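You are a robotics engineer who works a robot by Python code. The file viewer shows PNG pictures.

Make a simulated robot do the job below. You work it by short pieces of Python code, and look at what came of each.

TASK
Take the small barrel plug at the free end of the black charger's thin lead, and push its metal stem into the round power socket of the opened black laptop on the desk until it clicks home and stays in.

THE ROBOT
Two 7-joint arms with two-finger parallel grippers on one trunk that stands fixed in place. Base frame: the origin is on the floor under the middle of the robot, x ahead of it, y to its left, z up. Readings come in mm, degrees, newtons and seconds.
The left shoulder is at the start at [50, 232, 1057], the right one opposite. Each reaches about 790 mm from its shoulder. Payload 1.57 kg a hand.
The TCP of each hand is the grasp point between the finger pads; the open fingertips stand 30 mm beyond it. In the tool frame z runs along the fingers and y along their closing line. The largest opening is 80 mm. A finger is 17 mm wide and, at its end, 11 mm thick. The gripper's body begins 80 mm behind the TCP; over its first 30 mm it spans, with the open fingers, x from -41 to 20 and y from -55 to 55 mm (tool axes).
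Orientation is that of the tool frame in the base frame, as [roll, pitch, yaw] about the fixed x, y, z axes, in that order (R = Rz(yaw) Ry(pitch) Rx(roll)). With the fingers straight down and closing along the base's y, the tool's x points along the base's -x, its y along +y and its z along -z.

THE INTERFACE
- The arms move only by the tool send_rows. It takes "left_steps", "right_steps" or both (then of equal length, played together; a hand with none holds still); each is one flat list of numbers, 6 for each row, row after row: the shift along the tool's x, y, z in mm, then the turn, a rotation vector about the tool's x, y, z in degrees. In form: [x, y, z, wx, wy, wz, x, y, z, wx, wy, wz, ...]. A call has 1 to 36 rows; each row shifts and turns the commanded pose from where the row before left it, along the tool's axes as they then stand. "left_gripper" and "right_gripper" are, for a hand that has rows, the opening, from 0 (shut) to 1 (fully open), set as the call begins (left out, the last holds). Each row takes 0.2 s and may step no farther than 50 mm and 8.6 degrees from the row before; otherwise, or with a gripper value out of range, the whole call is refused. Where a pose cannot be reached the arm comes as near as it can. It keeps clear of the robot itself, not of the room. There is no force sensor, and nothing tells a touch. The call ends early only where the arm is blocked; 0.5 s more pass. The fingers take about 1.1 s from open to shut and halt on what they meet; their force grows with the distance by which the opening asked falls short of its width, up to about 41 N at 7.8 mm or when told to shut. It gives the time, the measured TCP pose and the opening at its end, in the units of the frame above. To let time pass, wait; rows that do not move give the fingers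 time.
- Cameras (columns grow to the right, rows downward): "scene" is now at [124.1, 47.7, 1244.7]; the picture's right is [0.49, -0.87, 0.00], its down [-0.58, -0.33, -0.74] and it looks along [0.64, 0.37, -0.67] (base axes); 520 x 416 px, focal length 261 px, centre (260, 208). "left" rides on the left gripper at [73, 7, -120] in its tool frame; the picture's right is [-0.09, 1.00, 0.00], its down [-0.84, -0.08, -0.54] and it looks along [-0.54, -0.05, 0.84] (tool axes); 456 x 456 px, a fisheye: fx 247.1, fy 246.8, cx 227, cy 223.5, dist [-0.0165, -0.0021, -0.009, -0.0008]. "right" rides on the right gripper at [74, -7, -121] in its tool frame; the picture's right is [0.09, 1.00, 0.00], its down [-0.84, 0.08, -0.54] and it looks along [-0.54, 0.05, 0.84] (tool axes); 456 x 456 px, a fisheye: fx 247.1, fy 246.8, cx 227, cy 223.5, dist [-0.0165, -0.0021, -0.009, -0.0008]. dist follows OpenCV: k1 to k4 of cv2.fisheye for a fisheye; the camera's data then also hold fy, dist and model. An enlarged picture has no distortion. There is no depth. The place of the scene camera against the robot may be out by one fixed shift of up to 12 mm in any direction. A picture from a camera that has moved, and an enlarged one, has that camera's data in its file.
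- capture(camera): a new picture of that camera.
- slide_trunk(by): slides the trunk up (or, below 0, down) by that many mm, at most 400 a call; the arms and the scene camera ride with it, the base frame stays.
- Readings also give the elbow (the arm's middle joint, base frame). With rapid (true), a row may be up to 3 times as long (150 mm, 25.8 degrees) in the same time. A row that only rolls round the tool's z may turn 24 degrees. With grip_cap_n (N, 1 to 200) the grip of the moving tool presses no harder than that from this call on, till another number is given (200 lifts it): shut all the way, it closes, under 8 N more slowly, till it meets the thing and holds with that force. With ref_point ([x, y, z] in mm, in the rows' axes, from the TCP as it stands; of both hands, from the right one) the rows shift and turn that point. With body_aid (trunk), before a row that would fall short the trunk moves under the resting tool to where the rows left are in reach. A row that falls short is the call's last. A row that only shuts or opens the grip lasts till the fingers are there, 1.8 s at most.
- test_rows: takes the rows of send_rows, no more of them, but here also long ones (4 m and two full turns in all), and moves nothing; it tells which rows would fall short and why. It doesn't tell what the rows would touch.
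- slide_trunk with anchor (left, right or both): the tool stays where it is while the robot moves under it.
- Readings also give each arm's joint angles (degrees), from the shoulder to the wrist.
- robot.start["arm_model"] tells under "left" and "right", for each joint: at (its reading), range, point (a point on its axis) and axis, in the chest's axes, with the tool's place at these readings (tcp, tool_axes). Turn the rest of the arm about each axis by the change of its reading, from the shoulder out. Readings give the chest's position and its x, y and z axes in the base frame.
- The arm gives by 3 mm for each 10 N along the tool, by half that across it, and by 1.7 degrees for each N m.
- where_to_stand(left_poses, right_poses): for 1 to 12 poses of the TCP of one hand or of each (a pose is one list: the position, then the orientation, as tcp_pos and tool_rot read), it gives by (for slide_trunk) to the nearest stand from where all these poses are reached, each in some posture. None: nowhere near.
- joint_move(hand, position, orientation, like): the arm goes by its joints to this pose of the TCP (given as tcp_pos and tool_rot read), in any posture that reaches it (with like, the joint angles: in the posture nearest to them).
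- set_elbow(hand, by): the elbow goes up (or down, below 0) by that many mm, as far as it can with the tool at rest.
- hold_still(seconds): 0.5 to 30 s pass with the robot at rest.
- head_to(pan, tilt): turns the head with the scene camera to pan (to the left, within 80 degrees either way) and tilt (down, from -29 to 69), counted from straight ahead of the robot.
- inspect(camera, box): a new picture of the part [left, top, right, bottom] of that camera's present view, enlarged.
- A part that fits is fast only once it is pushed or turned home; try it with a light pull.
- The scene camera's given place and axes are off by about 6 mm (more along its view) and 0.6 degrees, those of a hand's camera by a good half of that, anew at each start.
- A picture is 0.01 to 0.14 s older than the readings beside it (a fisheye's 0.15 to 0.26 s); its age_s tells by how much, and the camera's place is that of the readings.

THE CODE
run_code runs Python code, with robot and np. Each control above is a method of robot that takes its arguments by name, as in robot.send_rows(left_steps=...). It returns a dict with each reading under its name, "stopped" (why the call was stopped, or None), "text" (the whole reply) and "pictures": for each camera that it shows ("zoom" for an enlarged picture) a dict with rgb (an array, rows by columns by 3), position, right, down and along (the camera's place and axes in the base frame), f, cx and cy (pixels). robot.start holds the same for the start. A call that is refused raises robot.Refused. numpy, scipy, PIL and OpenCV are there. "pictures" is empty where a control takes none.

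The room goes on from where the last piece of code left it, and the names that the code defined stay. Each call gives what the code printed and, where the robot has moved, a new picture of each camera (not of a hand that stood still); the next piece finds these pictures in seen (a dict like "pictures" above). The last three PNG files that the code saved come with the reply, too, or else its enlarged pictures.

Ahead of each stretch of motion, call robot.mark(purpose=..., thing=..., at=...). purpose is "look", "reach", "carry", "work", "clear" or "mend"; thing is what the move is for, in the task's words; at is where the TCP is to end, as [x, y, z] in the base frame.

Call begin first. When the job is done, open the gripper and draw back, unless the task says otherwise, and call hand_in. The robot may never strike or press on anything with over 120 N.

Request:
begin()

```text
The code runs in /workdir/runs/start0.
clock: 0.0
left_tcp_pos: [285.9, 334.7, 1083.7]
left_tool_rot: [180.0, 0.0, -179.9]
left_opening: 80.0
left_joint angles: [8.8, 125.3, 20.9, 113.9, 134.9, -99.4, 31.7]
left_elbow: [40.0, 471.3, 1236.0]
right_tcp_pos: [348.0, -0.7, 1069.0]
right_tool_rot: [179.9, 0.1, 180.0]
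right_opening: 79.9
right_joint angles: [121.4, 12.1, -83.3, 90.2, -58.6, 101.8, -96.7]
right_elbow: [297.3, -272.4, 1212.1]
trunk travel left (down, up): [-225.0, 218.0]
chest position: [-0.3, 0.7, 1055.8]
chest axes: [[1.0, 0.0004, 0.0], [-0.0004, 1.0, 0.0], [0.0, 0.0, 1.0]]
head pan, tilt: [29.5, 42.2]
at 0 s; pictures: scene, right, left
```

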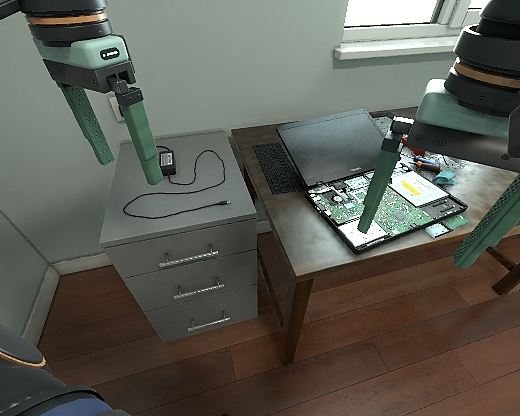

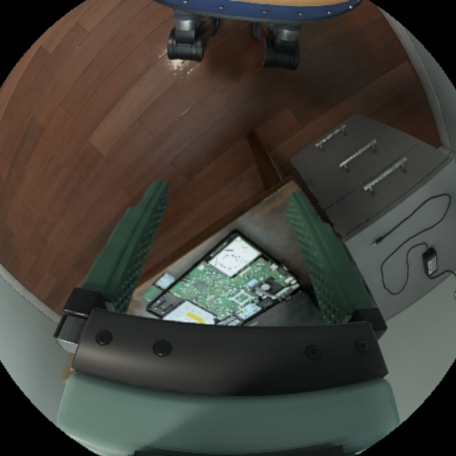

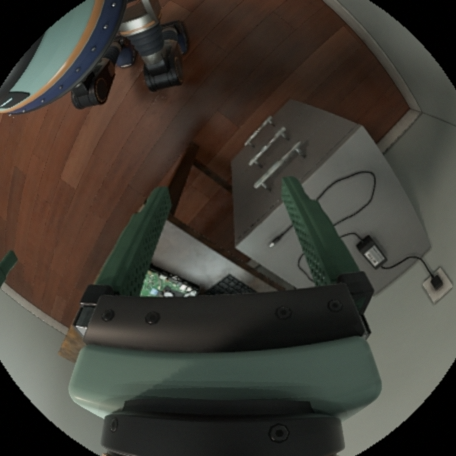

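```python
import json
print(robot.start.keys())
print(robot.start['arm_model'])
for k,p in robot.start['pictures'].items(): print(k,{a:b for a,b in p.items() if a!='rgb'})
from PIL import Image
def save(r,name,cam='zoom'):
    Image.fromarray(r['pictures'][cam]['rgb'].astype(np.uint8)).save(name)
z1=robot.inspect(camera='scene',box=[110,135,250,245]); save(z1,'a.png')
z2=robot.inspect(camera='scene',box=[280,160,400,260]); save(z2,'b.png')
z3=robot.inspect(camera='scene',box=[250,90,490,280]); save(z3,'c.png')
print({a:b for a,b in z1['pictures']['zoom'].items() if a!='rgb'}, z1['pictures']['zoom']['rgb'].shape)
```

```text
dict_keys(['stopped', 'text', 'clock', 'left_tcp_pos', 'left_tool_rot', 'left_opening', 'left_joint angles', 'left_elbow', 'right_tcp_pos', 'right_tool_rot', 'right_opening', 'right_joint angles', 'right_elbow', 'trunk travel left (down, up)', 'chest position', 'chest axes', 'head pan, tilt', 'pictures', 'arm_model'])
{'left': {'at': [8.82, 125.27, 20.91, 113.85, 134.9, -99.41, 31.73], 'range': [[-66.0, 170.0], [-23.0, 147.0], [-147.0, 147.0], [2.0, 144.0], [-164.0, 164.0], [-115.0, 115.0], [-172.0, 172.0]], 'point': [[50.0, 167.7, 0.0], [50.0, 232.1, 0.0], [42.2, 304.2, 50.4], [41.5, 468.4, 176.7], [123.5, 434.4, 205.5], [286.2, 333.9, 237.2], [286.2, 333.8, 182.2]], 'axis': [[0.0, -1.0, 0.0], [0.9882, 0.0, 0.1533], [0.0885, -0.8164, -0.5706], [0.4696, 0.5394, -0.6989], [-0.8392, 0.5186, -0.1636], [-0.5257, -0.8506, 0.0001], [-0.0001, 0.0002, 1.0]], 'slides': [False, False, False, False, False, False, False], 'tcp': [286.2, 333.8, 27.2], 'tool_axes': [[-1.0, -0.0002, -0.0001], [-0.0002, 1.0, -0.0002], [0.0001, -0.0002, -1.0]]}, 'right': {'at': [121.41, 12.13, -83.34, 90.18, -58.6, 101.79, -96.69], 'range': [[-66.0, 170.0], [-23.0, 147.0], [-147.0, 147.0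], [2.0, 144.0], [-164.0, 164.0], [-115.0, 115.0], [-172.0, 172.0]], 'point': [[50.0, -167.7, 0.0], [50.0, -232.1, 0.0], [123.7, -250.6, 45.0], [298.1, -274.5, 154.2], [325.3, -190.1, 183.2], [347.5, -1.7, 223.2], [347.6, -1.6, 168.2]], 'axis': [[0.0, -1.0, 0.0], [0.5212, 0.0, -0.8534], [0.8344, -0.2101, 0.5096], [-0.5385, -0.1134, 0.835], [0.1149, 0.9717, 0.2062], [-0.9931, 0.1176, -0.0005], [0.0007, 0.0018, -1.0]], 'slides': [False, False, False, False, False, False, False], 'tcp': [347.7, -1.3, 13.2], 'tool_axes': [[-1.0, 0.0011, -0.0007], [0.0011, 1.0, 0.0018], [0.0007, 0.0018, -1.0]]}}
scene {'position': array([ 124.1,   47.7, 1244.7]), 'right': array([ 0.4932, -0.8699,  0.    ]), 'down': array([-0.5846, -0.3315, -0.7405]), 'along': array([ 0.6442,  0.3652, -0.672 ]), 'f': 261.2, 'cx': 260.0, 'cy': 208.0, 'age_s': 0.086}
right {'position': array([ 273.9,   -7.1, 1190.7]), 'right': array([-0.091 ,  0.9958,  0.0025]), 'down': array([0.8367, 0.0751, 0.5426]), 'along': array([ 0.5401,  0.0514, -0.8401]), 'f': 247.1, 'cx': 227.0, 'cy': 223.5, 'fy': 246.8, 'dist': array([-0.0165, -0.0021, -0.009 , -0.0008]), 'model': 'fisheye', 'age_s': 0.189}
left {'position': array([ 212.3,  339.4, 1203.7]), 'right': array([9.060e-02, 9.959e-01, 6.000e-04]), 'down': array([ 0.8375, -0.0766,  0.5411]), 'along': array([ 0.5389, -0.0484, -0.841 ]), 'f': 247.1, 'cx': 227.0, 'cy': 223.5, 'fy': 246.8, 'dist': array([-0.0165, -0.0021, -0.009 , -0.0008]), 'model': 'fisheye', 'age_s': 0.198}
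{'position': array([ 124.1,   47.7, 1244.7]), 'right': array([ 0.4932, -0.8699,  0.    ]), 'down': array([-0.5846, -0.3315, -0.7405]), 'along': array([ 0.6442,  0.3652, -0.672 ]), 'f': 970.3, 'cx': 557.1, 'cy': 274.9, 'age_s': 0.086} (416, 520, 3)
at 0 s; pictures: a.png, b.png, c.png
```

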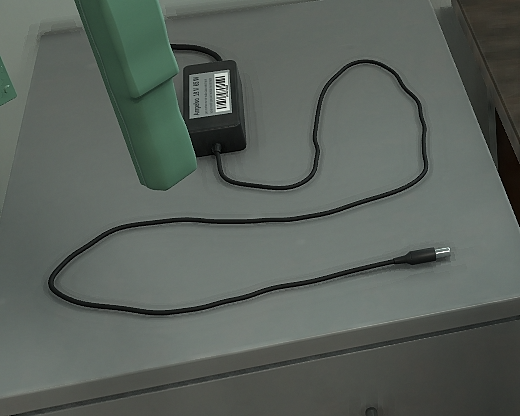

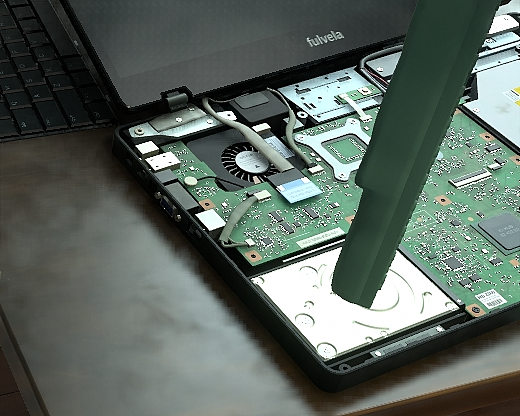

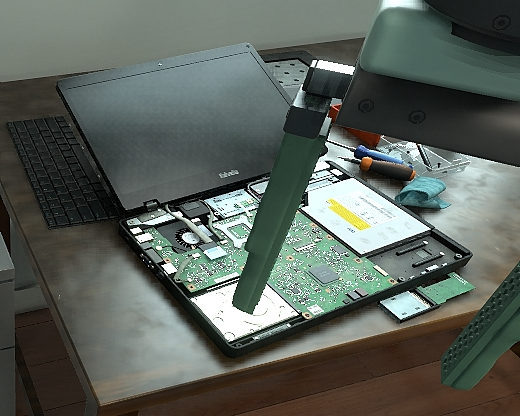

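```python
z4=robot.inspect(camera='scene',box=[300,185,345,235]); save(z4,'a.png')
z5=robot.inspect(camera='scene',box=[200,188,240,220]); save(z5,'b.png')
z6=robot.inspect(camera='right',box=[220,220,320,320]); save(z6,'c.png')
```

```text
at 0 s; pictures: a.png, b.png, c.png
```

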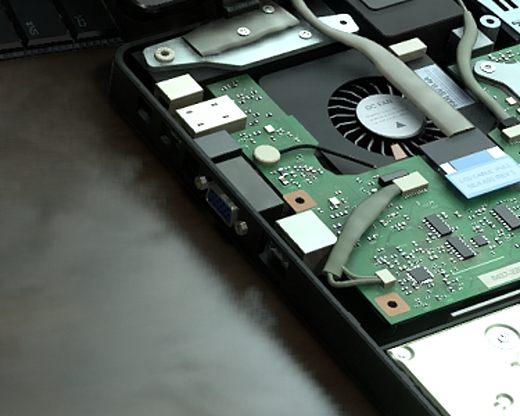

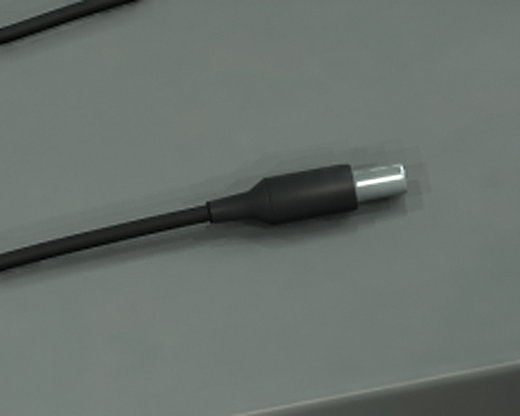

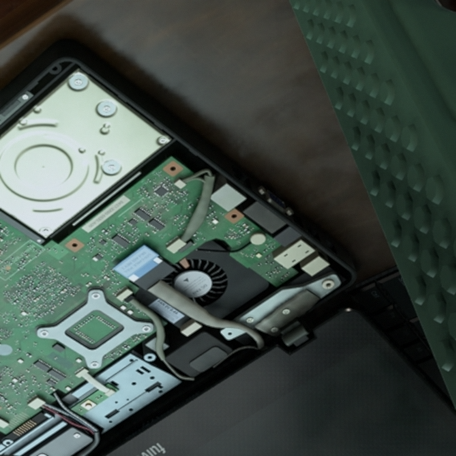

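```python
import cv2
def enh(r,name,g=0.5,cam='zoom',s=2):
    a=r['pictures'][cam]['rgb'].astype(np.float32)/255
    a=(a**g*255).clip(0,255).astype(np.uint8)
    a=cv2.resize(a,None,fx=s,fy=s,interpolation=cv2.INTER_CUBIC)
    Image.fromarray(a).save(name)
z7=robot.inspect(camera='scene',box=[303,190,333,220]); enh(z7,'a.png')
z8=robot.inspect(camera='left',box=[245,205,305,265]); enh(z8,'b.png',0.8,s=1)
z9=robot.inspect(camera='right',box=[350,210,410,270]); enh(z9,'c.png',0.8,s=1)
for z in (z7,z8,z9): print({a:b for a,b in z['pictures']['zoom'].items() if a!='rgb'})
```

```text
{'position': array([ 124.1,   47.7, 1244.7]), 'right': array([ 0.4932, -0.8699,  0.    ]), 'down': array([-0.5846, -0.3315, -0.7405]), 'along': array([ 0.6442,  0.3652, -0.672 ]), 'f': 3622.5, 'cx': -544.3, 'cy': 249.6, 'age_s': 0.086}
{'position': array([ 212.3,  339.4, 1203.7]), 'right': array([9.060e-02, 9.959e-01, 6.000e-04]), 'down': array([ 0.8375, -0.0766,  0.5411]), 'along': array([ 0.5389, -0.0484, -0.841 ]), 'f': 1701.1, 'cx': -115.6, 'cy': 144.3, 'age_s': 0.198}
{'position': array([ 273.9,   -7.1, 1190.7]), 'right': array([-0.091 ,  0.9958,  0.0025]), 'down': array([0.8367, 0.0751, 0.5426]), 'along': array([ 0.5401,  0.0514, -0.8401]), 'f': 1138.6, 'cx': -622.9, 'cy': 129.8, 'age_s': 0.189}
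at 0 s; pictures: a.png, b.png, c.png
```

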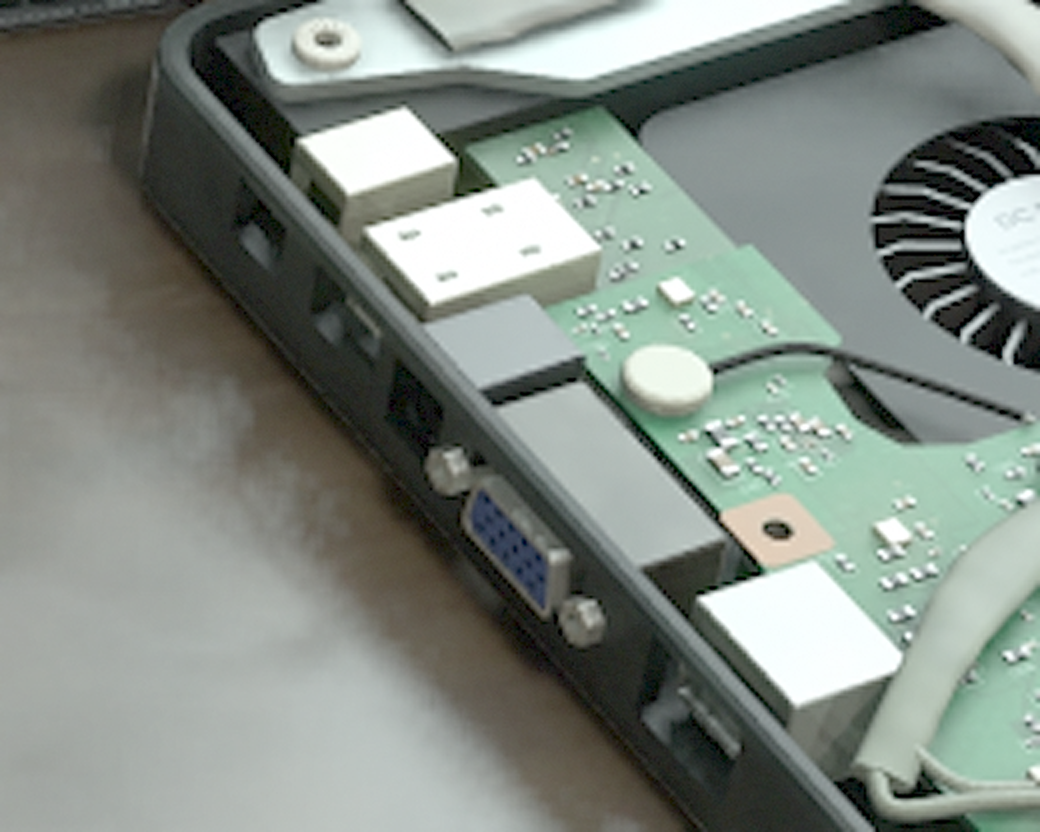

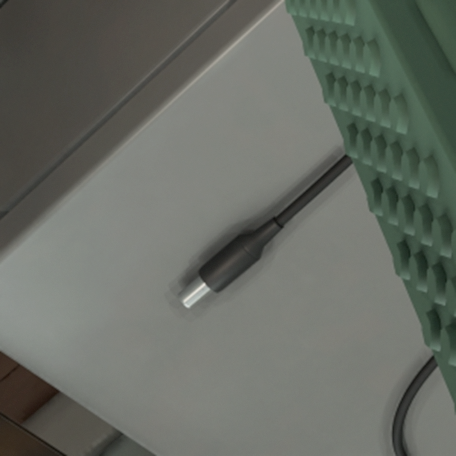

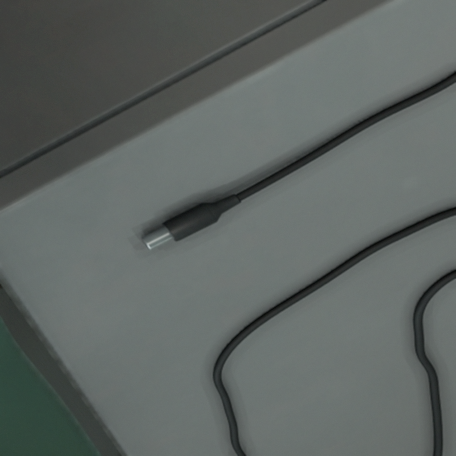

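```python
from scipy.spatial.transform import Rotation as Rot
np.set_printoptions(precision=2,suppress=True)
def P(z,cam='zoom'): return z['pictures'][cam] if 'pictures' in z else z
def ray(p,u,v):
    p=P(p)
    if p.get('model')=='fisheye':
        K=np.array([[p['f'],0,p['cx']],[0,p['fy'],p['cy']],[0,0,1]])
        x,y=cv2.fisheye.undistortPoints(np.array([[[u,v]]],float),K,np.array(p['dist']))[0,0]
    else:
        x=(u-p['cx'])/p['f']; y=(v-p['cy'])/p.get('fy',p['f'])
    d=x*p['right']+y*p['down']+p['along']
    return np.array(p['position'],float),d/np.linalg.norm(d)
def tri(*rs):
    A=np.zeros((3,3));b=np.zeros(3)
    for o,d in rs:
        M=np.eye(3)-np.outer(d,d);A+=M;b+=M@o
    X=np.linalg.solve(A,b)
    return X,np.array([np.linalg.norm(np.cross(X-o,d)) for o,d in rs])
def onz(r,z):
    o,d=r; return o+d*(z-o[2])/d[2]
def proj(p,X):
    p=P(p); v=np.array(X)-p['position']; c=np.array([v@p['right'],v@p['down'],v@p['along']])
    if p.get('model')=='fisheye':
        K=np.array([[p['f'],0,p['cx']],[0,p['fy'],p['cy']],[0,0,1]])
        return cv2.fisheye.distortPoints(np.array([[c[:2]/c[2]]]),K,np.array(p['dist']))[0,0]
    return np.array([p['cx']+p['f']*c[0]/c[2],p['cy']+p.get('fy',p['f'])*c[1]/c[2]])
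for n,a,b,c in [('tip',(405,179),(185,301),(147,242)),('bodyfront',(354,187),(208,280),(170,231)),('bodyend',(268,200),(251,243),(211,212)),('tail',(210,212),(277,223),(238,198))]:
    print(n,tri(ray(z5,*a),ray(z8,*b),ray(z9,*c)),tri(ray(z8,*b),ray(z9,*c)),tri(ray(z5,*a),ray(z8,*b)))
# laptop feats: z4 scene, z6 right
for n,a,b in [('screw',(164,54),(328,285)),('coin',(266,154),(258,239)),('hole1',(299,201),(234,216)),('hole2',(393,304),(172,168)),('fan',(398,117),(191,281))]:
    print(n,tri(ray(z4,*a),ray(z6,*b)))
```

```text
tip (array([590.96, 411.09, 738.34]), array([0.45, 5.35, 5.15])) (array([590.74, 411.23, 738.43]), array([5.24, 5.24])) (array([587.64, 410.09, 738.28]), array([2.75, 2.75]))
bodyfront (array([582.54, 419.02, 738.75]), array([0.28, 5.66, 5.43])) (array([582.46, 419.11, 738.67]), array([5.55, 5.55])) (array([578.4 , 417.7 , 739.48]), array([2.88, 2.88]))
bodyend (array([568.9 , 433.41, 738.73]), array([0.61, 6.35, 5.83])) (array([568.72, 433.61, 738.51]), array([6.08, 6.08])) (array([564.54, 431.93, 739.49]), array([3.37, 3.37]))
tail (array([559.29, 441.76, 739.67]), array([0.23, 5.29, 5.5 ])) (array([559.25, 441.72, 739.89]), array([5.4, 5.4])) (array([555.09, 440.24, 740.56]), array([2.45, 2.45]))
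screw (array([724.83, 215.68, 763.92]), array([2.09, 2.09]))
coin (array([694.28, 166.64, 760.56]), array([1.61, 1.61]))
hole1 (array([679.51, 149.64, 758.25]), array([1.5, 1.5]))
hole2 (array([646.42, 107.62, 758.68]), array([0.84, 0.84]))
fan (array([729.04, 132.39, 764.95]), array([1.05, 1.05]))
at 0 s; pictures: none, as the robot has not moved
```

```python
f0=robot.inspect(camera='left',box=[130,160,320,350]); enh(f0,'a.png',0.7,s=2)
f0a=robot.inspect(camera='left',box=[125,170,201,246]); enh(f0a,'b.png',0.7,s=2)
f0b=robot.inspect(camera='left',box=[260,160,336,236]); enh(f0b,'c.png',0.7,s=2)
L0=robot.start['pictures']['left']; S0=robot.start['pictures']['scene']; R0=robot.start['pictures']['right']
# laptop side top edge
for uv in [(112,70),(290,283),(400,405)]:
    print(onz(ray(z4,*uv),766))
print('front corner',onz(ray(z2,325,378),766), 'rear',onz(ray(z2,113,135),766))
print('socket',onz(ray(z7,417/2,408/2),757))
for uv in [(56,83),(118,208),(247,43)]:
    print(uv,[onz(ray(z3,*uv),z) for z in (770,850,900,950)])
```

```text
[701.95 225.95 766.  ]
[630.82 136.95 766.  ]
[597.49  91.71 766.  ]
front corner [563.78  43.1  766.  ] rear [706.04 227.77 766.  ]
socket [679.05 186.5  757.  ]
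(56, 83) [array([1039.25,  491.94,  770.  ]), array([885.02, 417.07, 850.  ]), array([788.63, 370.28, 900.  ]), array([692.24, 323.49, 950.  ])]
(118, 208) [array([733.9 , 240.41, 770.  ]), array([631.13, 207.94, 850.  ]), array([566.9 , 187.64, 900.  ]), array([502.67, 167.34, 950.  ])]
(247, 43) [array([1413.98,  223.43,  770.  ]), array([1196.6 ,  193.82,  850.  ]), array([1060.74,  175.31,  900.  ]), array([924.87, 156.8 , 950.  ])]
at 0 s; pictures: a.png, b.png, c.png
```

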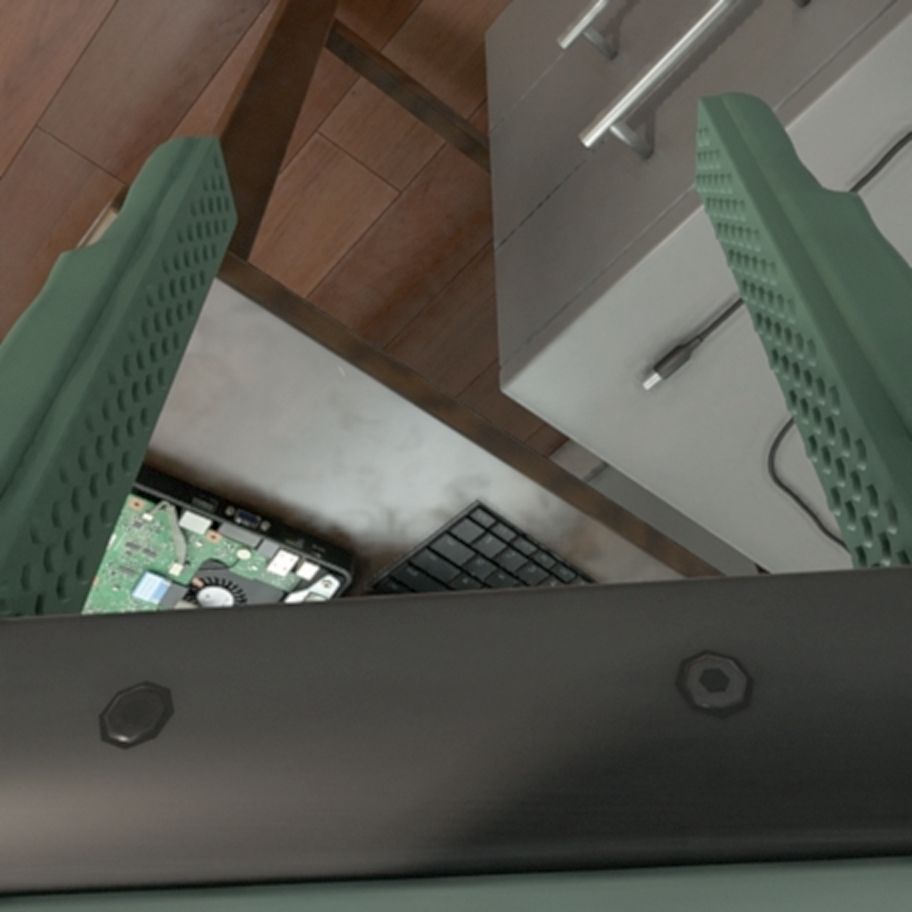

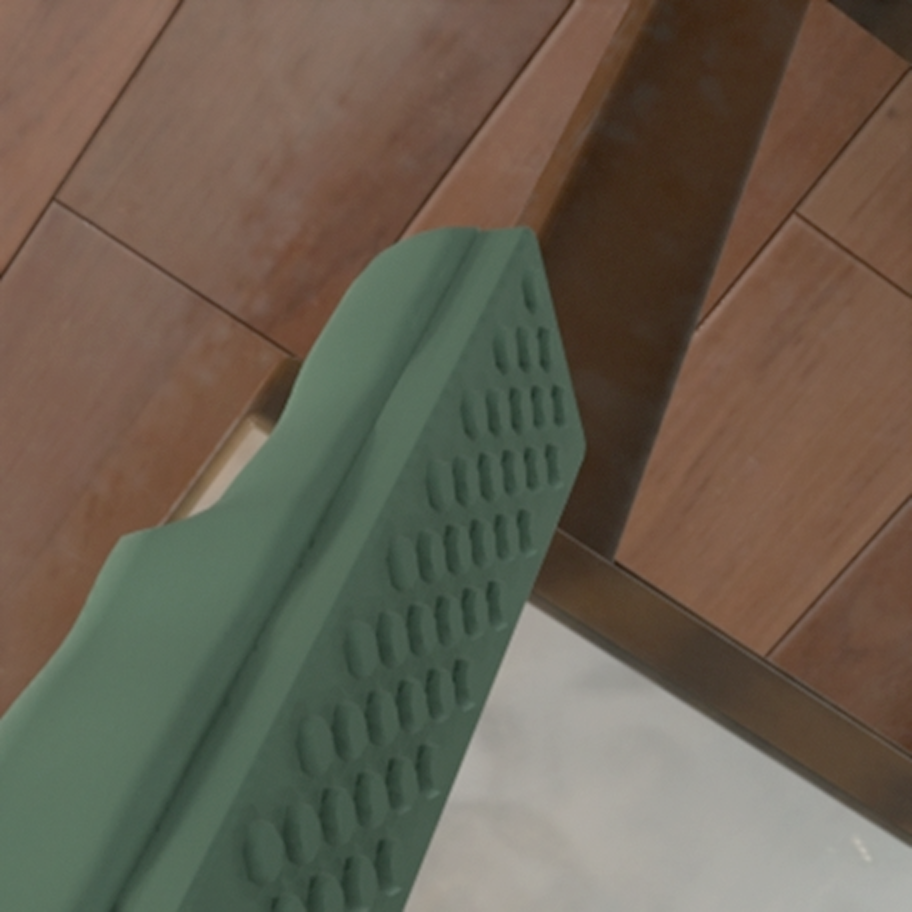

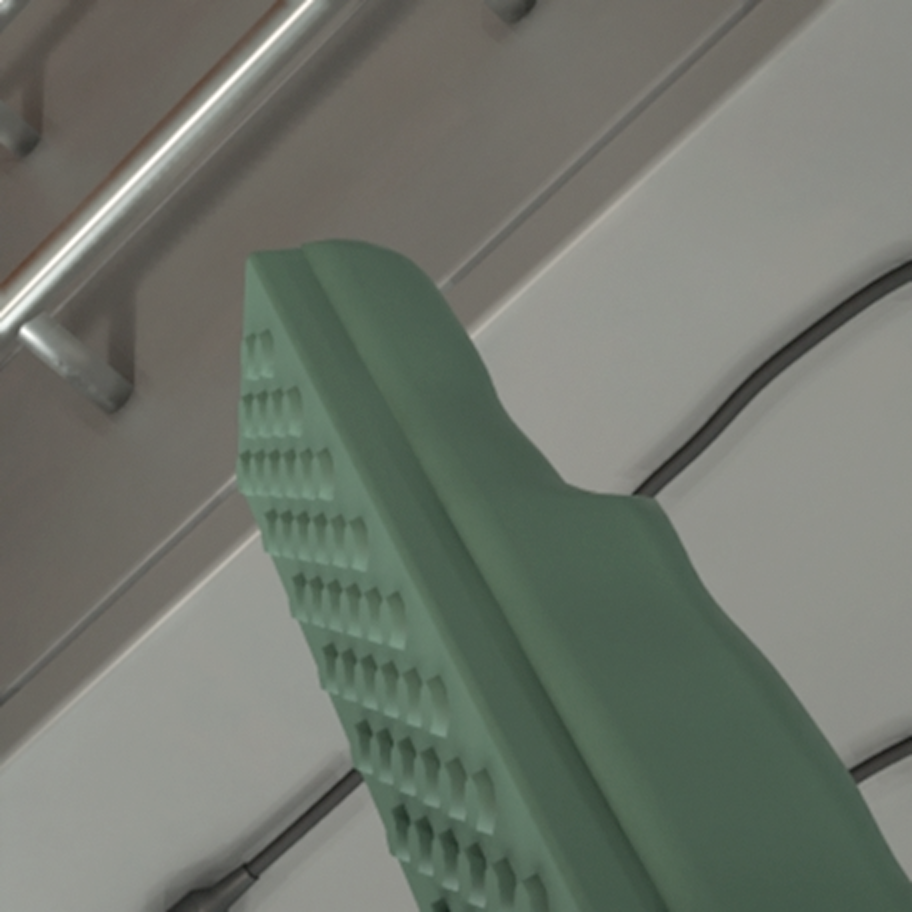

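```python
from scipy.spatial.transform import Slerp
def RM(rpy): return Rot.from_euler('xyz',rpy,degrees=True)
def down(h): return RM([180,0,180+h])   # tool -x points to heading h
state={'p':np.array(robot.start['left_tcp_pos'],float),'R':RM(robot.start['left_tool_rot'])}
def rows_from(poses,p=None,R=None):
    p=state['p'] if p is None else p; R=state['R'] if R is None else R
    out=[]
    for q,Q in poses:
        out+=list(R.inv().apply(q-p))+list((R.inv()*Q).as_rotvec(degrees=True)); p,R=q,Q
    return [float(x) for x in out]
def ease(n):
    t=np.arange(1,n+1)/n; return 0.5-0.5*np.cos(np.pi*t) if n>2 else t
def path(q,Q,n,ctrl=(),p=None,R=None):
    p=state['p'] if p is None else p; R=state['R'] if R is None else R
    pts=[p]+[np.array(c,float) for c in ctrl]+[np.array(q,float)]
    def bez(s):
        a=list(pts)
        while len(a)>1: a=[a[i]*(1-s)+a[i+1]*s for i in range(len(a)-1)]
        return a[0]
    ss=np.linspace(0,1,200); B=np.array([bez(s) for s in ss]); L=np.r_[0,np.cumsum(np.linalg.norm(np.diff(B,axis=0),axis=1))]
    sl=Slerp([0,1],Rot.concatenate([R,Q]))
    return [(bez(np.interp(e*L[-1],L,ss)) if L[-1]>1e-6 else pts[-1],sl(min(1,e))) for e in ease(n)]
log=[]
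def go(poses,**kw):
    r=robot.send_rows(left_steps=rows_from(poses),**kw)
    state['p'],state['R']=poses[-1]
    state['r']=r; log.append(r)
    print('stopped',r['stopped'],'cmd',state['p'],'meas',r['left_tcp_pos'],r['left_tool_rot'],'open',r['left_opening'],'rot err',(RM(r['left_tool_rot'])*state['R'].inv()).as_rotvec(degrees=True),'chest',r['chest position'])
    return r
# fingertip corners in the tool frame
Rt=state['R']
for z,uv in [(f0a,(530,228)),(f0a,(585,447)),(f0b,(249,254)),(f0b,(237,478))]:
    o,d=ray(z,(uv[0]-.5)/2,(uv[1]-.5)/2); o=Rt.inv().apply(o-state['p']); d=Rt.inv().apply(d)
    print(o,o+d*(30-o[2])/d[2])
p1=path([569.5,429.5,850],down(-44),14,ctrl=[[540,420,1000]])
p2=path([569.5,429.5,764],down(-44),3,p=p1[-1][0],R=p1[-1][1])
p3=path([660,202,787],down(-38),12,ctrl=[[575,420,850],[600,250,850]],p=p2[-1][0],R=p2[-1][1])
print(robot.test_rows(left_steps=rows_from(p1+p2+p3))['text'])
print(np.array(rows_from(p1)).reshape(-1,6))
```

```text
[  73.59    4.83 -120.  ] [ 10.85 -41.44  30.  ]
[  73.59    4.83 -120.  ] [ -4.36 -41.37  30.  ]
[  73.59    4.83 -120.  ] [10.28 35.84 30.  ]
[  73.59    4.83 -120.  ] [-5.05 35.56 30.  ]
left hand would fall short: row 13, 15, 16, 17, 23, 24, 25, 26, 27, 28 (row 13: joint 1, 2 at its end (1 is at the shoulder); short by 14.0 mm and 2.0 degrees; no clear posture reaches the last pose from here; it does with the tool turned by [4.0, -30.0, 0.0] degrees about the base axes; with body_aid the robot looks for a place from which the rows are in reach)
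[[ -4.51   1.5    1.5    0.    -0.     0.55]
 [-13.22   4.55   4.53   0.    -0.     1.63]
 [-20.95   7.89   7.7   -0.    -0.     2.63]
 [-27.05  11.63  11.07   0.    -0.     3.49]
 [-30.98  15.61  14.69  -0.    -0.     4.18]
 [-32.33  19.36  18.53   0.    -0.     4.66]
 [-30.97  22.14  22.46  -0.    -0.     4.91]
 [-27.12  23.11  26.13  -0.    -0.     4.91]
 [-21.41  21.64  28.88  -0.    -0.     4.66]
 [-14.92  17.73  29.66   0.    -0.     4.18]
 [ -8.97  12.36  27.47  -0.    -0.     3.49]
 [ -4.6    7.19  22.06   0.    -0.     2.63]
 [ -1.96   3.37  14.16   0.    -0.     1.63]
 [ -0.51   0.94   4.86   0.    -0.     0.55]]
at 0 s; pictures: scene
```

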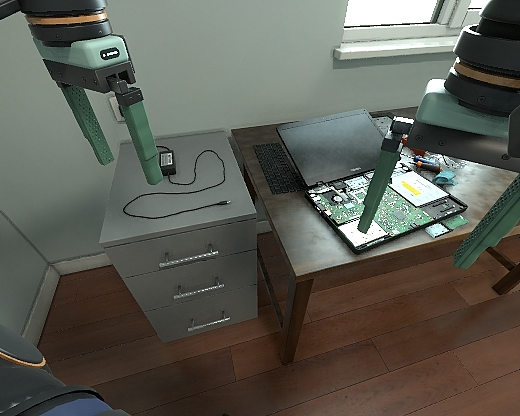

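```python
def ori(h,tilt):  # fingers point down and forward (toward heading h) by tilt
    return Rot.from_euler('z',h,degrees=True)*Rot.from_euler('y',-tilt,degrees=True)*RM([180,0,180])
print(ori(0,30).as_matrix())
def hd(h): return np.array([np.cos(np.radians(h)),np.sin(np.radians(h)),0])
corner=np.array([8.5,0,30.])
for tilt in (15,20,25,30,35):
    Q=ori(-44,tilt); c=np.array([580,418.5,734])-19*hd(-44); g=c-Q.apply(corner)
    Q2=ori(-38,tilt); c2=np.array([679,186.5,752])-16*hd(-38); g2=c2-Q2.apply(corner)
    pre=g+[0,0,85]-15*hd(-44)
    p1=path(pre,Q,14,ctrl=[pre+[-30,0,130]])
    p2=path(g,Q,3,p=p1[-1][0],R=p1[-1][1])
    p3=path(g2-40*hd(-38),Q2,12,ctrl=[g+[0,0,70],g2-120*hd(-38)+[0,0,50]],p=p2[-1][0],R=p2[-1][1])
    p4=path(g2,Q2,2,p=p3[-1][0],R=p3[-1][1])
    print(tilt,g,g2,robot.test_rows(left_steps=rows_from(p1+p2+p3+p4))['text'])
```

```text
[[-0.87  0.    0.5 ]
 [ 0.    1.    0.  ]
 [-0.5   0.   -0.87]]
15 [566.65 431.39 765.18] [666.74 196.08 783.18] left hand would fall short: row 16, 17, 25, 26, 27, 28, 29, 30, 31 (row 16: joint 1, 5 at its end (1 is at the shoulder); short by 15.0 mm and 0.0 degrees; another posture of the arm reaches the last pose; with body_aid the robot looks for a place from which the rows are in reach)
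20 [564.7  433.28 765.1 ] [664.6  197.75 783.1 ] left hand would fall short: row 16, 17, 26, 27, 28, 29, 30, 31 (row 16: joint 1, 5 at its end (1 is at the shoulder); short by 11.0 mm and 0.0 degrees; another posture of the arm reaches the last pose; with body_aid the robot looks for a place from which the rows are in reach)
25 [562.75 435.15 764.78] [662.47 199.41 782.78] left hand would fall short: row 16, 17, 27, 28, 29, 30, 31 (row 16: joint 1, 5 at its end (1 is at the shoulder); short by 12.0 mm and 0.0 degrees; another posture of the arm reaches the last pose; with body_aid the robot looks for a place from which the rows are in reach)
30 [560.84 437.   764.23] [660.37 201.05 782.23] left hand would fall short: row 16, 17, 28, 29, 30, 31 (row 16: joint 1, 5 at its end (1 is at the shoulder); short by 16.0 mm and 0.0 degrees; another posture of the arm reaches the last pose; with body_aid the robot looks for a place from which the rows are in reach)
35 [558.96 438.81 763.45] [658.32 202.66 781.45] left hand would fall short: row 16, 17, 30, 31 (row 16: joint 1, 5 at its end (1 is at the shoulder); short by 25.0 mm and 0.0 degrees; another posture of the arm reaches the last pose; with body_aid the robot looks for a place from which the rows are in reach)
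at 0 s; pictures: scene
```

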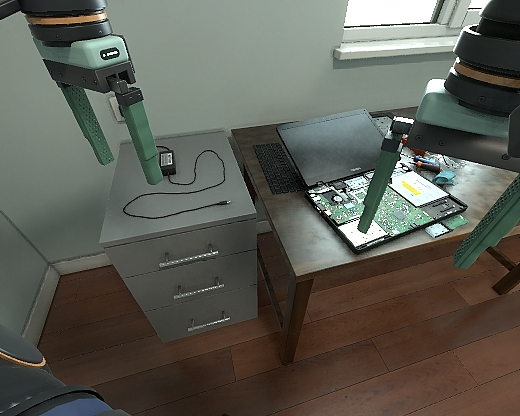

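```python
from scipy.optimize import least_squares
AM=robot.start['arm_model']['left']; q0=np.array(AM['at']); rng=np.array(AM['range'])
chest0=np.array(robot.start['chest position'])
def fk(q,dz=0,pts=False):
    R=np.eye(3);t=np.zeros(3);PP=[]
    for i in range(7):
        a=np.array(AM['axis'][i]);a=a/np.linalg.norm(a);p=np.array(AM['point'][i])
        PP.append(R@p+t+chest0+[0,0,dz])
        Ri=Rot.from_rotvec(a*np.radians(q[i]-q0[i])).as_matrix()
        t=t+R@(p-Ri@p);R=R@Ri
    out=(R@np.array(AM['tcp'])+t+chest0+[0,0,dz],Rot.from_matrix(R@np.array(AM['tool_axes']).T))
    return out+(np.array(PP),) if pts else out
def ik(p,Q,qi,dz=0,w=0.01):
    def f(q):
        a,A=fk(q,dz); return np.r_[a-p,5*(A*Q.inv()).as_rotvec(degrees=True),w*(q-qi)]
    s=least_squares(f,np.clip(qi,rng[:,0]+1.1,rng[:,1]-1.1),bounds=(rng[:,0]+1,rng[:,1]-1),max_nfev=60)
    return s.x,np.linalg.norm(s.fun[:6])
rs=np.random.RandomState(0)
tilt=25
Q=ori(-44,tilt); g=np.array([580,418.5,734])-19*hd(-44)-Q.apply(corner)
Q2=ori(-38,tilt); g2=np.array([679,186.5,752])-16*hd(-38)-Q2.apply(corner)
for nm,p,R in (('plug',g,Q),('sock',g2,Q2)):
    sol=[]
    for i in range(30):
        q,e=ik(p,R,rs.uniform(rng[:,0],rng[:,1]))
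        if e<0.5: sol.append(q)
    sol.sort(key=lambda q:(q[5]>0,q[0]))
    for q in sol: print(nm,q.round(0),'margin',np.minimum(q-rng[:,0],rng[:,1]-q).min().round(0),'elbow',fk(q,pts=True)[2][3].round(0))
print(robot.where_to_stand(left_poses=[list(g)+list(Q.as_euler('xyz',degrees=True)),list(g2)+list(Q2.as_euler('xyz',degrees=True))])['text'])
```

```text
plug [ 45.  33.   2.  56.  45. -94. -60.] margin 21.0 elbow [238. 395. 897.]
plug [ 46.  28.  11.  56.  35. -97. -64.] margin 18.0 elbow [248. 376. 891.]
plug [ 47.  42. -17.  56.  62. -86. -55.] margin 29.0 elbow [225. 426. 917.]
plug [ 49.  46. -26.  56.  70. -82. -53.] margin 33.0 elbow [220. 439. 931.]
plug [ 53.  50. -38.  56.  79. -77. -51.] margin 38.0 elbow [217. 451. 948.]
plug [  53.   14.   39.   56.    2. -102.  -80.] margin 13.0 elbow [285. 316. 898.]
plug [ 75.  57. -86.  56. 108. -62. -52.] margin 53.0 elbow [ 220.  470. 1012.]
plug [  77.    2.   90.   56.  -55.  -89. -104.] margin 25.0 elbow [336. 265. 991.]
plug [ 79.  57. -93.  56. 112. -60. -53.] margin 52.0 elbow [ 222.  470. 1021.]
plug [  93.    7.  121.   56.  -86.  -74. -110.] margin 26.0 elbow [ 340.  284. 1061.]
plug [  95.    8.  124.   56.  -89.  -72. -110.] margin 23.0 elbow [ 339.  288. 1068.]
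plug [ 60.   8.  55.  56. 163. 101.  91.] margin 1.0 elbow [305. 290. 919.]
plug [ 62.   6.  60.  56. 157. 100.  88.] margin 7.0 elbow [311. 283. 928.]
plug [ 68.  57. -72.  56. -80.  66. 129.] margin 43.0 elbow [218. 468. 995.]
plug [ 77.  57. -90.  56. -70.  61. 127.] margin 45.0 elbow [ 221.  470. 1017.]
plug [ 87.   4. 108.  56. 107.  81.  71.] margin 27.0 elbow [ 341.  271. 1033.]
plug [  87.   56. -108.   56.  -58.   56.  124.] margin 39.0 elbow [ 228.  468. 1040.]
plug [104.  16. 146.  56.  66.  59.  73.] margin 1.0 elbow [ 325.  326. 1105.]
sock [ 59.  -3.  12.  46.   5. -86. -43.] margin 20.0 elbow [313. 224. 923.]
sock [ 60.  11. -21.  46.  37. -81. -30.] margin 34.0 elbow [312. 281. 929.]
sock [ 62.  14. -31.  46.  45. -78. -27.] margin 37.0 elbow [312. 295. 936.]
sock [ 69.  21. -57.  46.  68. -70. -22.] margin 44.0 elbow [316. 325. 967.]
sock [ 72.  23. -64.  46.  74. -67. -21.] margin 44.0 elbow [317. 330. 976.]
sock [ 90. -19. 113.  46. -82. -64. -72.] margin 4.0 elbow [ 335.  156. 1048.]
sock [  98.   17. -139.   46.  146.  -43.  -31.] margin 8.0 elbow [ 334.  308. 1082.]
sock [ 63. -11.  36.  46. 163.  85. 127.] margin 1.0 elbow [317. 187. 939.]
sock [  64.   16.  -37.   46. -129.   77.  154.] margin 18.0 elbow [313. 304. 943.]
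sock [  68.   20.  -53.   46. -116.   71.  158.] margin 14.0 elbow [315. 321. 961.]
sock [ 69. -17.  55.  46. 146.  82. 120.] margin 6.0 elbow [321. 165. 963.]
sock [ 73. -19.  69.  46. 134.  78. 116.] margin 4.0 elbow [325. 155. 981.]
sock [ 86. -20. 102.  46. 108.  68. 109.] margin 3.0 elbow [ 332.  151. 1031.]
sock [ 88. -19. 108.  46. 102.  66. 109.] margin 4.0 elbow [ 334.  154. 1041.]
sock [  96.   20. -130.   46.  -46.   45.  153.] margin 17.0 elbow [ 332.  318. 1071.]
sock [ 99. -12. 141.  46.  72.  53. 109.] margin 6.0 elbow [ 339.  183. 1084.]
sock [100. -11. 146.  46.  67.  51. 110.] margin 1.0 elbow [ 340.  189. 1089.]
sock [100. -11. 146.  46.  67.  51. 110.] margin 1.0 elbow [ 340.  189. 1089.]
sock [ 100.   15. -146.   46.  -26.   41.  145.] margin 1.0 elbow [ 335.  300. 1088.]
sock [ 100.   15. -146.   46.  -26.   41.  145.] margin 1.0 elbow [ 335.  300. 1088.]
by: -100.0
at 0 s; pictures: scene
```

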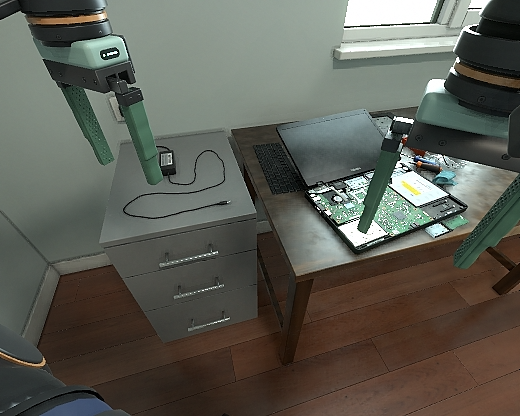

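```python
pre=g+[0,0,85]-20*hd(-44)
qpre,e=ik(pre,Q,np.array([68,60,-62,62,95,-70,-50.])); print(pre,qpre,e)
for s in np.linspace(0,1,11):
    a,A,PP=fk(q0+(qpre-q0)*s,pts=True); print(a.round(0),A.apply([0,0,1]),'elbow',PP[3].round(0),'wrist',PP[5].round(0))
print('room corner',onz(ray(S0,48,290),0),onz(ray(S0,20,360),0),onz(ray(S0,110,275),0))
print('charger',onz(ray(S0,167,162),755),'drawer corners',[onz(ray(S0,*uv),733).round(0) for uv in [(100,243),(256,212),(222,130),(120,143)]])
```

```text
[548.37 449.05 849.78] [ 71.66  61.4  -62.46  62.48  95.02 -78.42 -46.6 ] 0.00027949386883779014
[ 286.  334. 1083.] [ 0. -0. -1.] elbow [  41.  469. 1232.] wrist [ 286.  335. 1293.]
[ 308.  372. 1082.] [ 0.1  -0.11 -0.99] elbow [  30.  489. 1202.] wrist [ 286.  396. 1289.]
[ 329.  409. 1071.] [ 0.19 -0.21 -0.96] elbow [  27.  504. 1169.] wrist [ 288.  453. 1273.]
[ 350.  442. 1052.] [ 0.27 -0.28 -0.92] elbow [  30.  516. 1136.] wrist [ 294.  501. 1245.]
[ 372.  468. 1024.] [ 0.32 -0.33 -0.89] elbow [  40.  524. 1104.] wrist [ 305.  538. 1210.]
[397. 484. 991.] [ 0.35 -0.37 -0.86] elbow [  57.  527. 1076.] wrist [ 324.  562. 1172.]
[425. 491. 955.] [ 0.36 -0.39 -0.85] elbow [  80.  526. 1051.] wrist [ 350.  573. 1133.]
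[455. 488. 921.] [ 0.35 -0.4  -0.85] elbow [ 107.  521. 1032.] wrist [ 381.  572. 1098.]
[486. 478. 890.] [ 0.34 -0.39 -0.86] elbow [ 138.  512. 1019.] wrist [ 415.  560. 1070.]
[517. 464. 866.] [ 0.32 -0.35 -0.88] elbow [ 169.  499. 1014.] wrist [ 450.  539. 1050.]
[548. 449. 850.] [ 0.3  -0.29 -0.91] elbow [ 201.  483. 1015.] wrist [ 484.  511. 1040.]
room corner [ 207.18 1378.69    0.  ] [ -44.24 1144.18    0.  ] [ 428.82 1173.67    0.  ]
charger [640.89 710.75 755.  ] drawer corners [array([299., 614., 733.]), array([594., 327., 733.]), array([972., 718., 733.]), array([ 675., 1007.,  733.])]
at 0 s; pictures: none, as the robot has not moved
```

```python
robot.mark(purpose='reach',thing='barrel plug',at=[float(x) for x in pre])
r=robot.joint_move(hand='left',position=[float(x) for x in pre],orientation=[float(x) for x in Q.as_euler('xyz',degrees=True)],like=[float(x) for x in qpre])
print(r['text'])
state['p'],state['R'],state['r']=pre.copy(),Q,r
print(pre,Q.as_euler('xyz',degrees=True))
def boxat(cam,X,w):
    c=robot.capture(camera=cam); p=c['pictures'][cam]; u,v=proj(p,X)
    h=w if cam!='scene' else w*0.8
    return robot.inspect(camera=cam,box=[int(round(u-w/2)),int(round(v-h/2)),int(round(u-w/2))+int(w),int(round(v-h/2))+int(h)]),c
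A1,A1c=boxat('left',[575,425,738],76); enh(A1,'a.png',0.7)
print({a:b for a,b in P(A1).items() if a!='rgb'})
```

```text
clock: 3.1
left_tcp_pos: [546.5, 449.2, 849.9]
left_tool_rot: [-179.9, 25.0, 136.2]
left_opening: 80.0
left_joint angles: [71.0, 61.2, -61.5, 62.2, 94.7, -78.7, -46.8]
left_elbow: [201.3, 481.3, 1014.0]
right_tcp_pos: [348.0, -0.8, 1069.0]
right_tool_rot: [179.9, 0.1, 180.0]
right_opening: 79.9
right_joint angles: [121.3, 12.1, -83.4, 90.3, -58.7, 101.7, -96.6]
right_elbow: [294.4, -275.8, 1210.8]
trunk travel left (down, up): [-225.0, 218.0]
chest position: [0.8, 0.1, 1057.0]
chest axes: [[1.0, -0.0001, 0.0], [0.0001, 1.0, 0.0], [0.0, 0.0, 1.0]]
head pan, tilt: [29.5, 42.2]
[548.37 449.05 849.78] [180.  25. 136.]
{'position': array([468.7, 533.8, 926.1]), 'right': array([0.75, 0.66, 0.04]), 'down': array([ 0.33, -0.42,  0.85]), 'along': array([ 0.57, -0.62, -0.53]), 'f': 1281.0, 'cx': 222.0, 'cy': 683.8, 'age_s': 0.187}
at 3 s; pictures: scene, left, a.png
```

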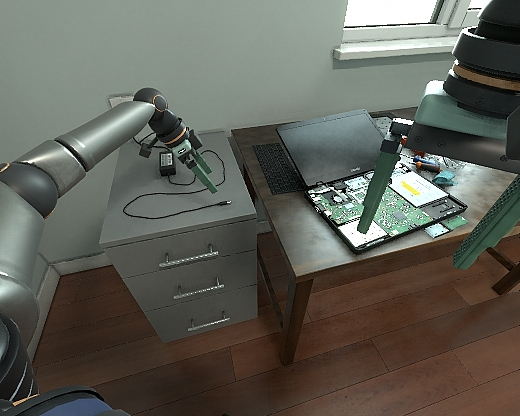

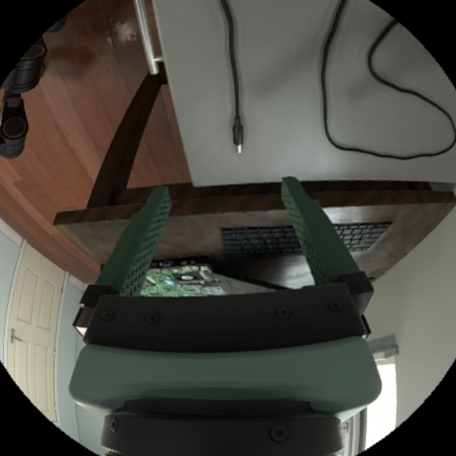

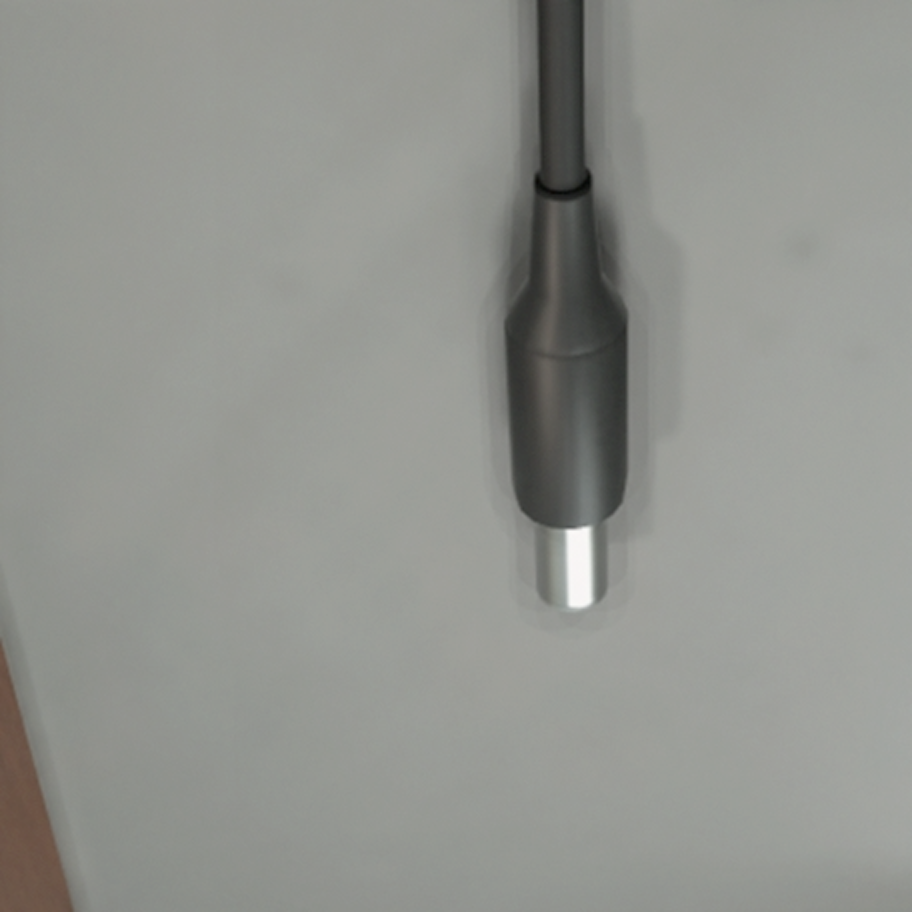

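```python
print('cam in tool (cmd)',Q.inv().apply(P(A1)['position']-pre),'(meas)',RM(r['left_tool_rot']).inv().apply(P(A1)['position']-np.array(r['left_tcp_pos'])))
c=A1c; print(c['text'])
B1,_=boxat('left',[679,186.5,757],60); enh(B1,'a.png',0.5)
S1=robot.inspect(camera='scene',box=[185,160,255,216]); enh(S1,'b.png',0.8)
def U(uv,s=2): return ((uv[0]-.5*(s-1))/s,(uv[1]-.5*(s-1))/s)
for n,a,b,c_,d in [('tip',(405,179),(185,301),(147,242),(573,592)),('bodyfront',(354,187),(208,280),(170,231),(570,492)),('tail',(210,212),(277,223),(238,198),(563,182))]:
    print(n,tri(ray(z8,*b),ray(A1,*U(d))),tri(ray(z5,*a),ray(A1,*U(d))),tri(ray(z9,*c_),ray(A1,*U(d))))
```

```text
cam in tool (cmd) [  73.04    5.62 -118.27] (meas) [  71.76    7.01 -117.55]
taken
tip (array([601.02, 413.11, 719.34]), array([1.35, 1.35])) (array([598.16, 417.22, 728.79]), array([1.43, 1.43])) (array([597.78, 418.95, 732.35]), array([3.03, 3.03]))
bodyfront (array([592.89, 421.38, 718.36]), array([1.28, 1.28])) (array([589.66, 425.75, 729.02]), array([1.54, 1.54])) (array([589.59, 427.28, 732.45]), array([3.23, 3.23]))
tail (array([569.7 , 445.  , 718.47]), array([1.18, 1.18])) (array([566.21, 448.94, 730.02]), array([0.89, 0.89])) (array([566.24, 450.29, 734.05]), array([2.68, 2.68]))
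at 3 s; pictures: a.png, b.png
```

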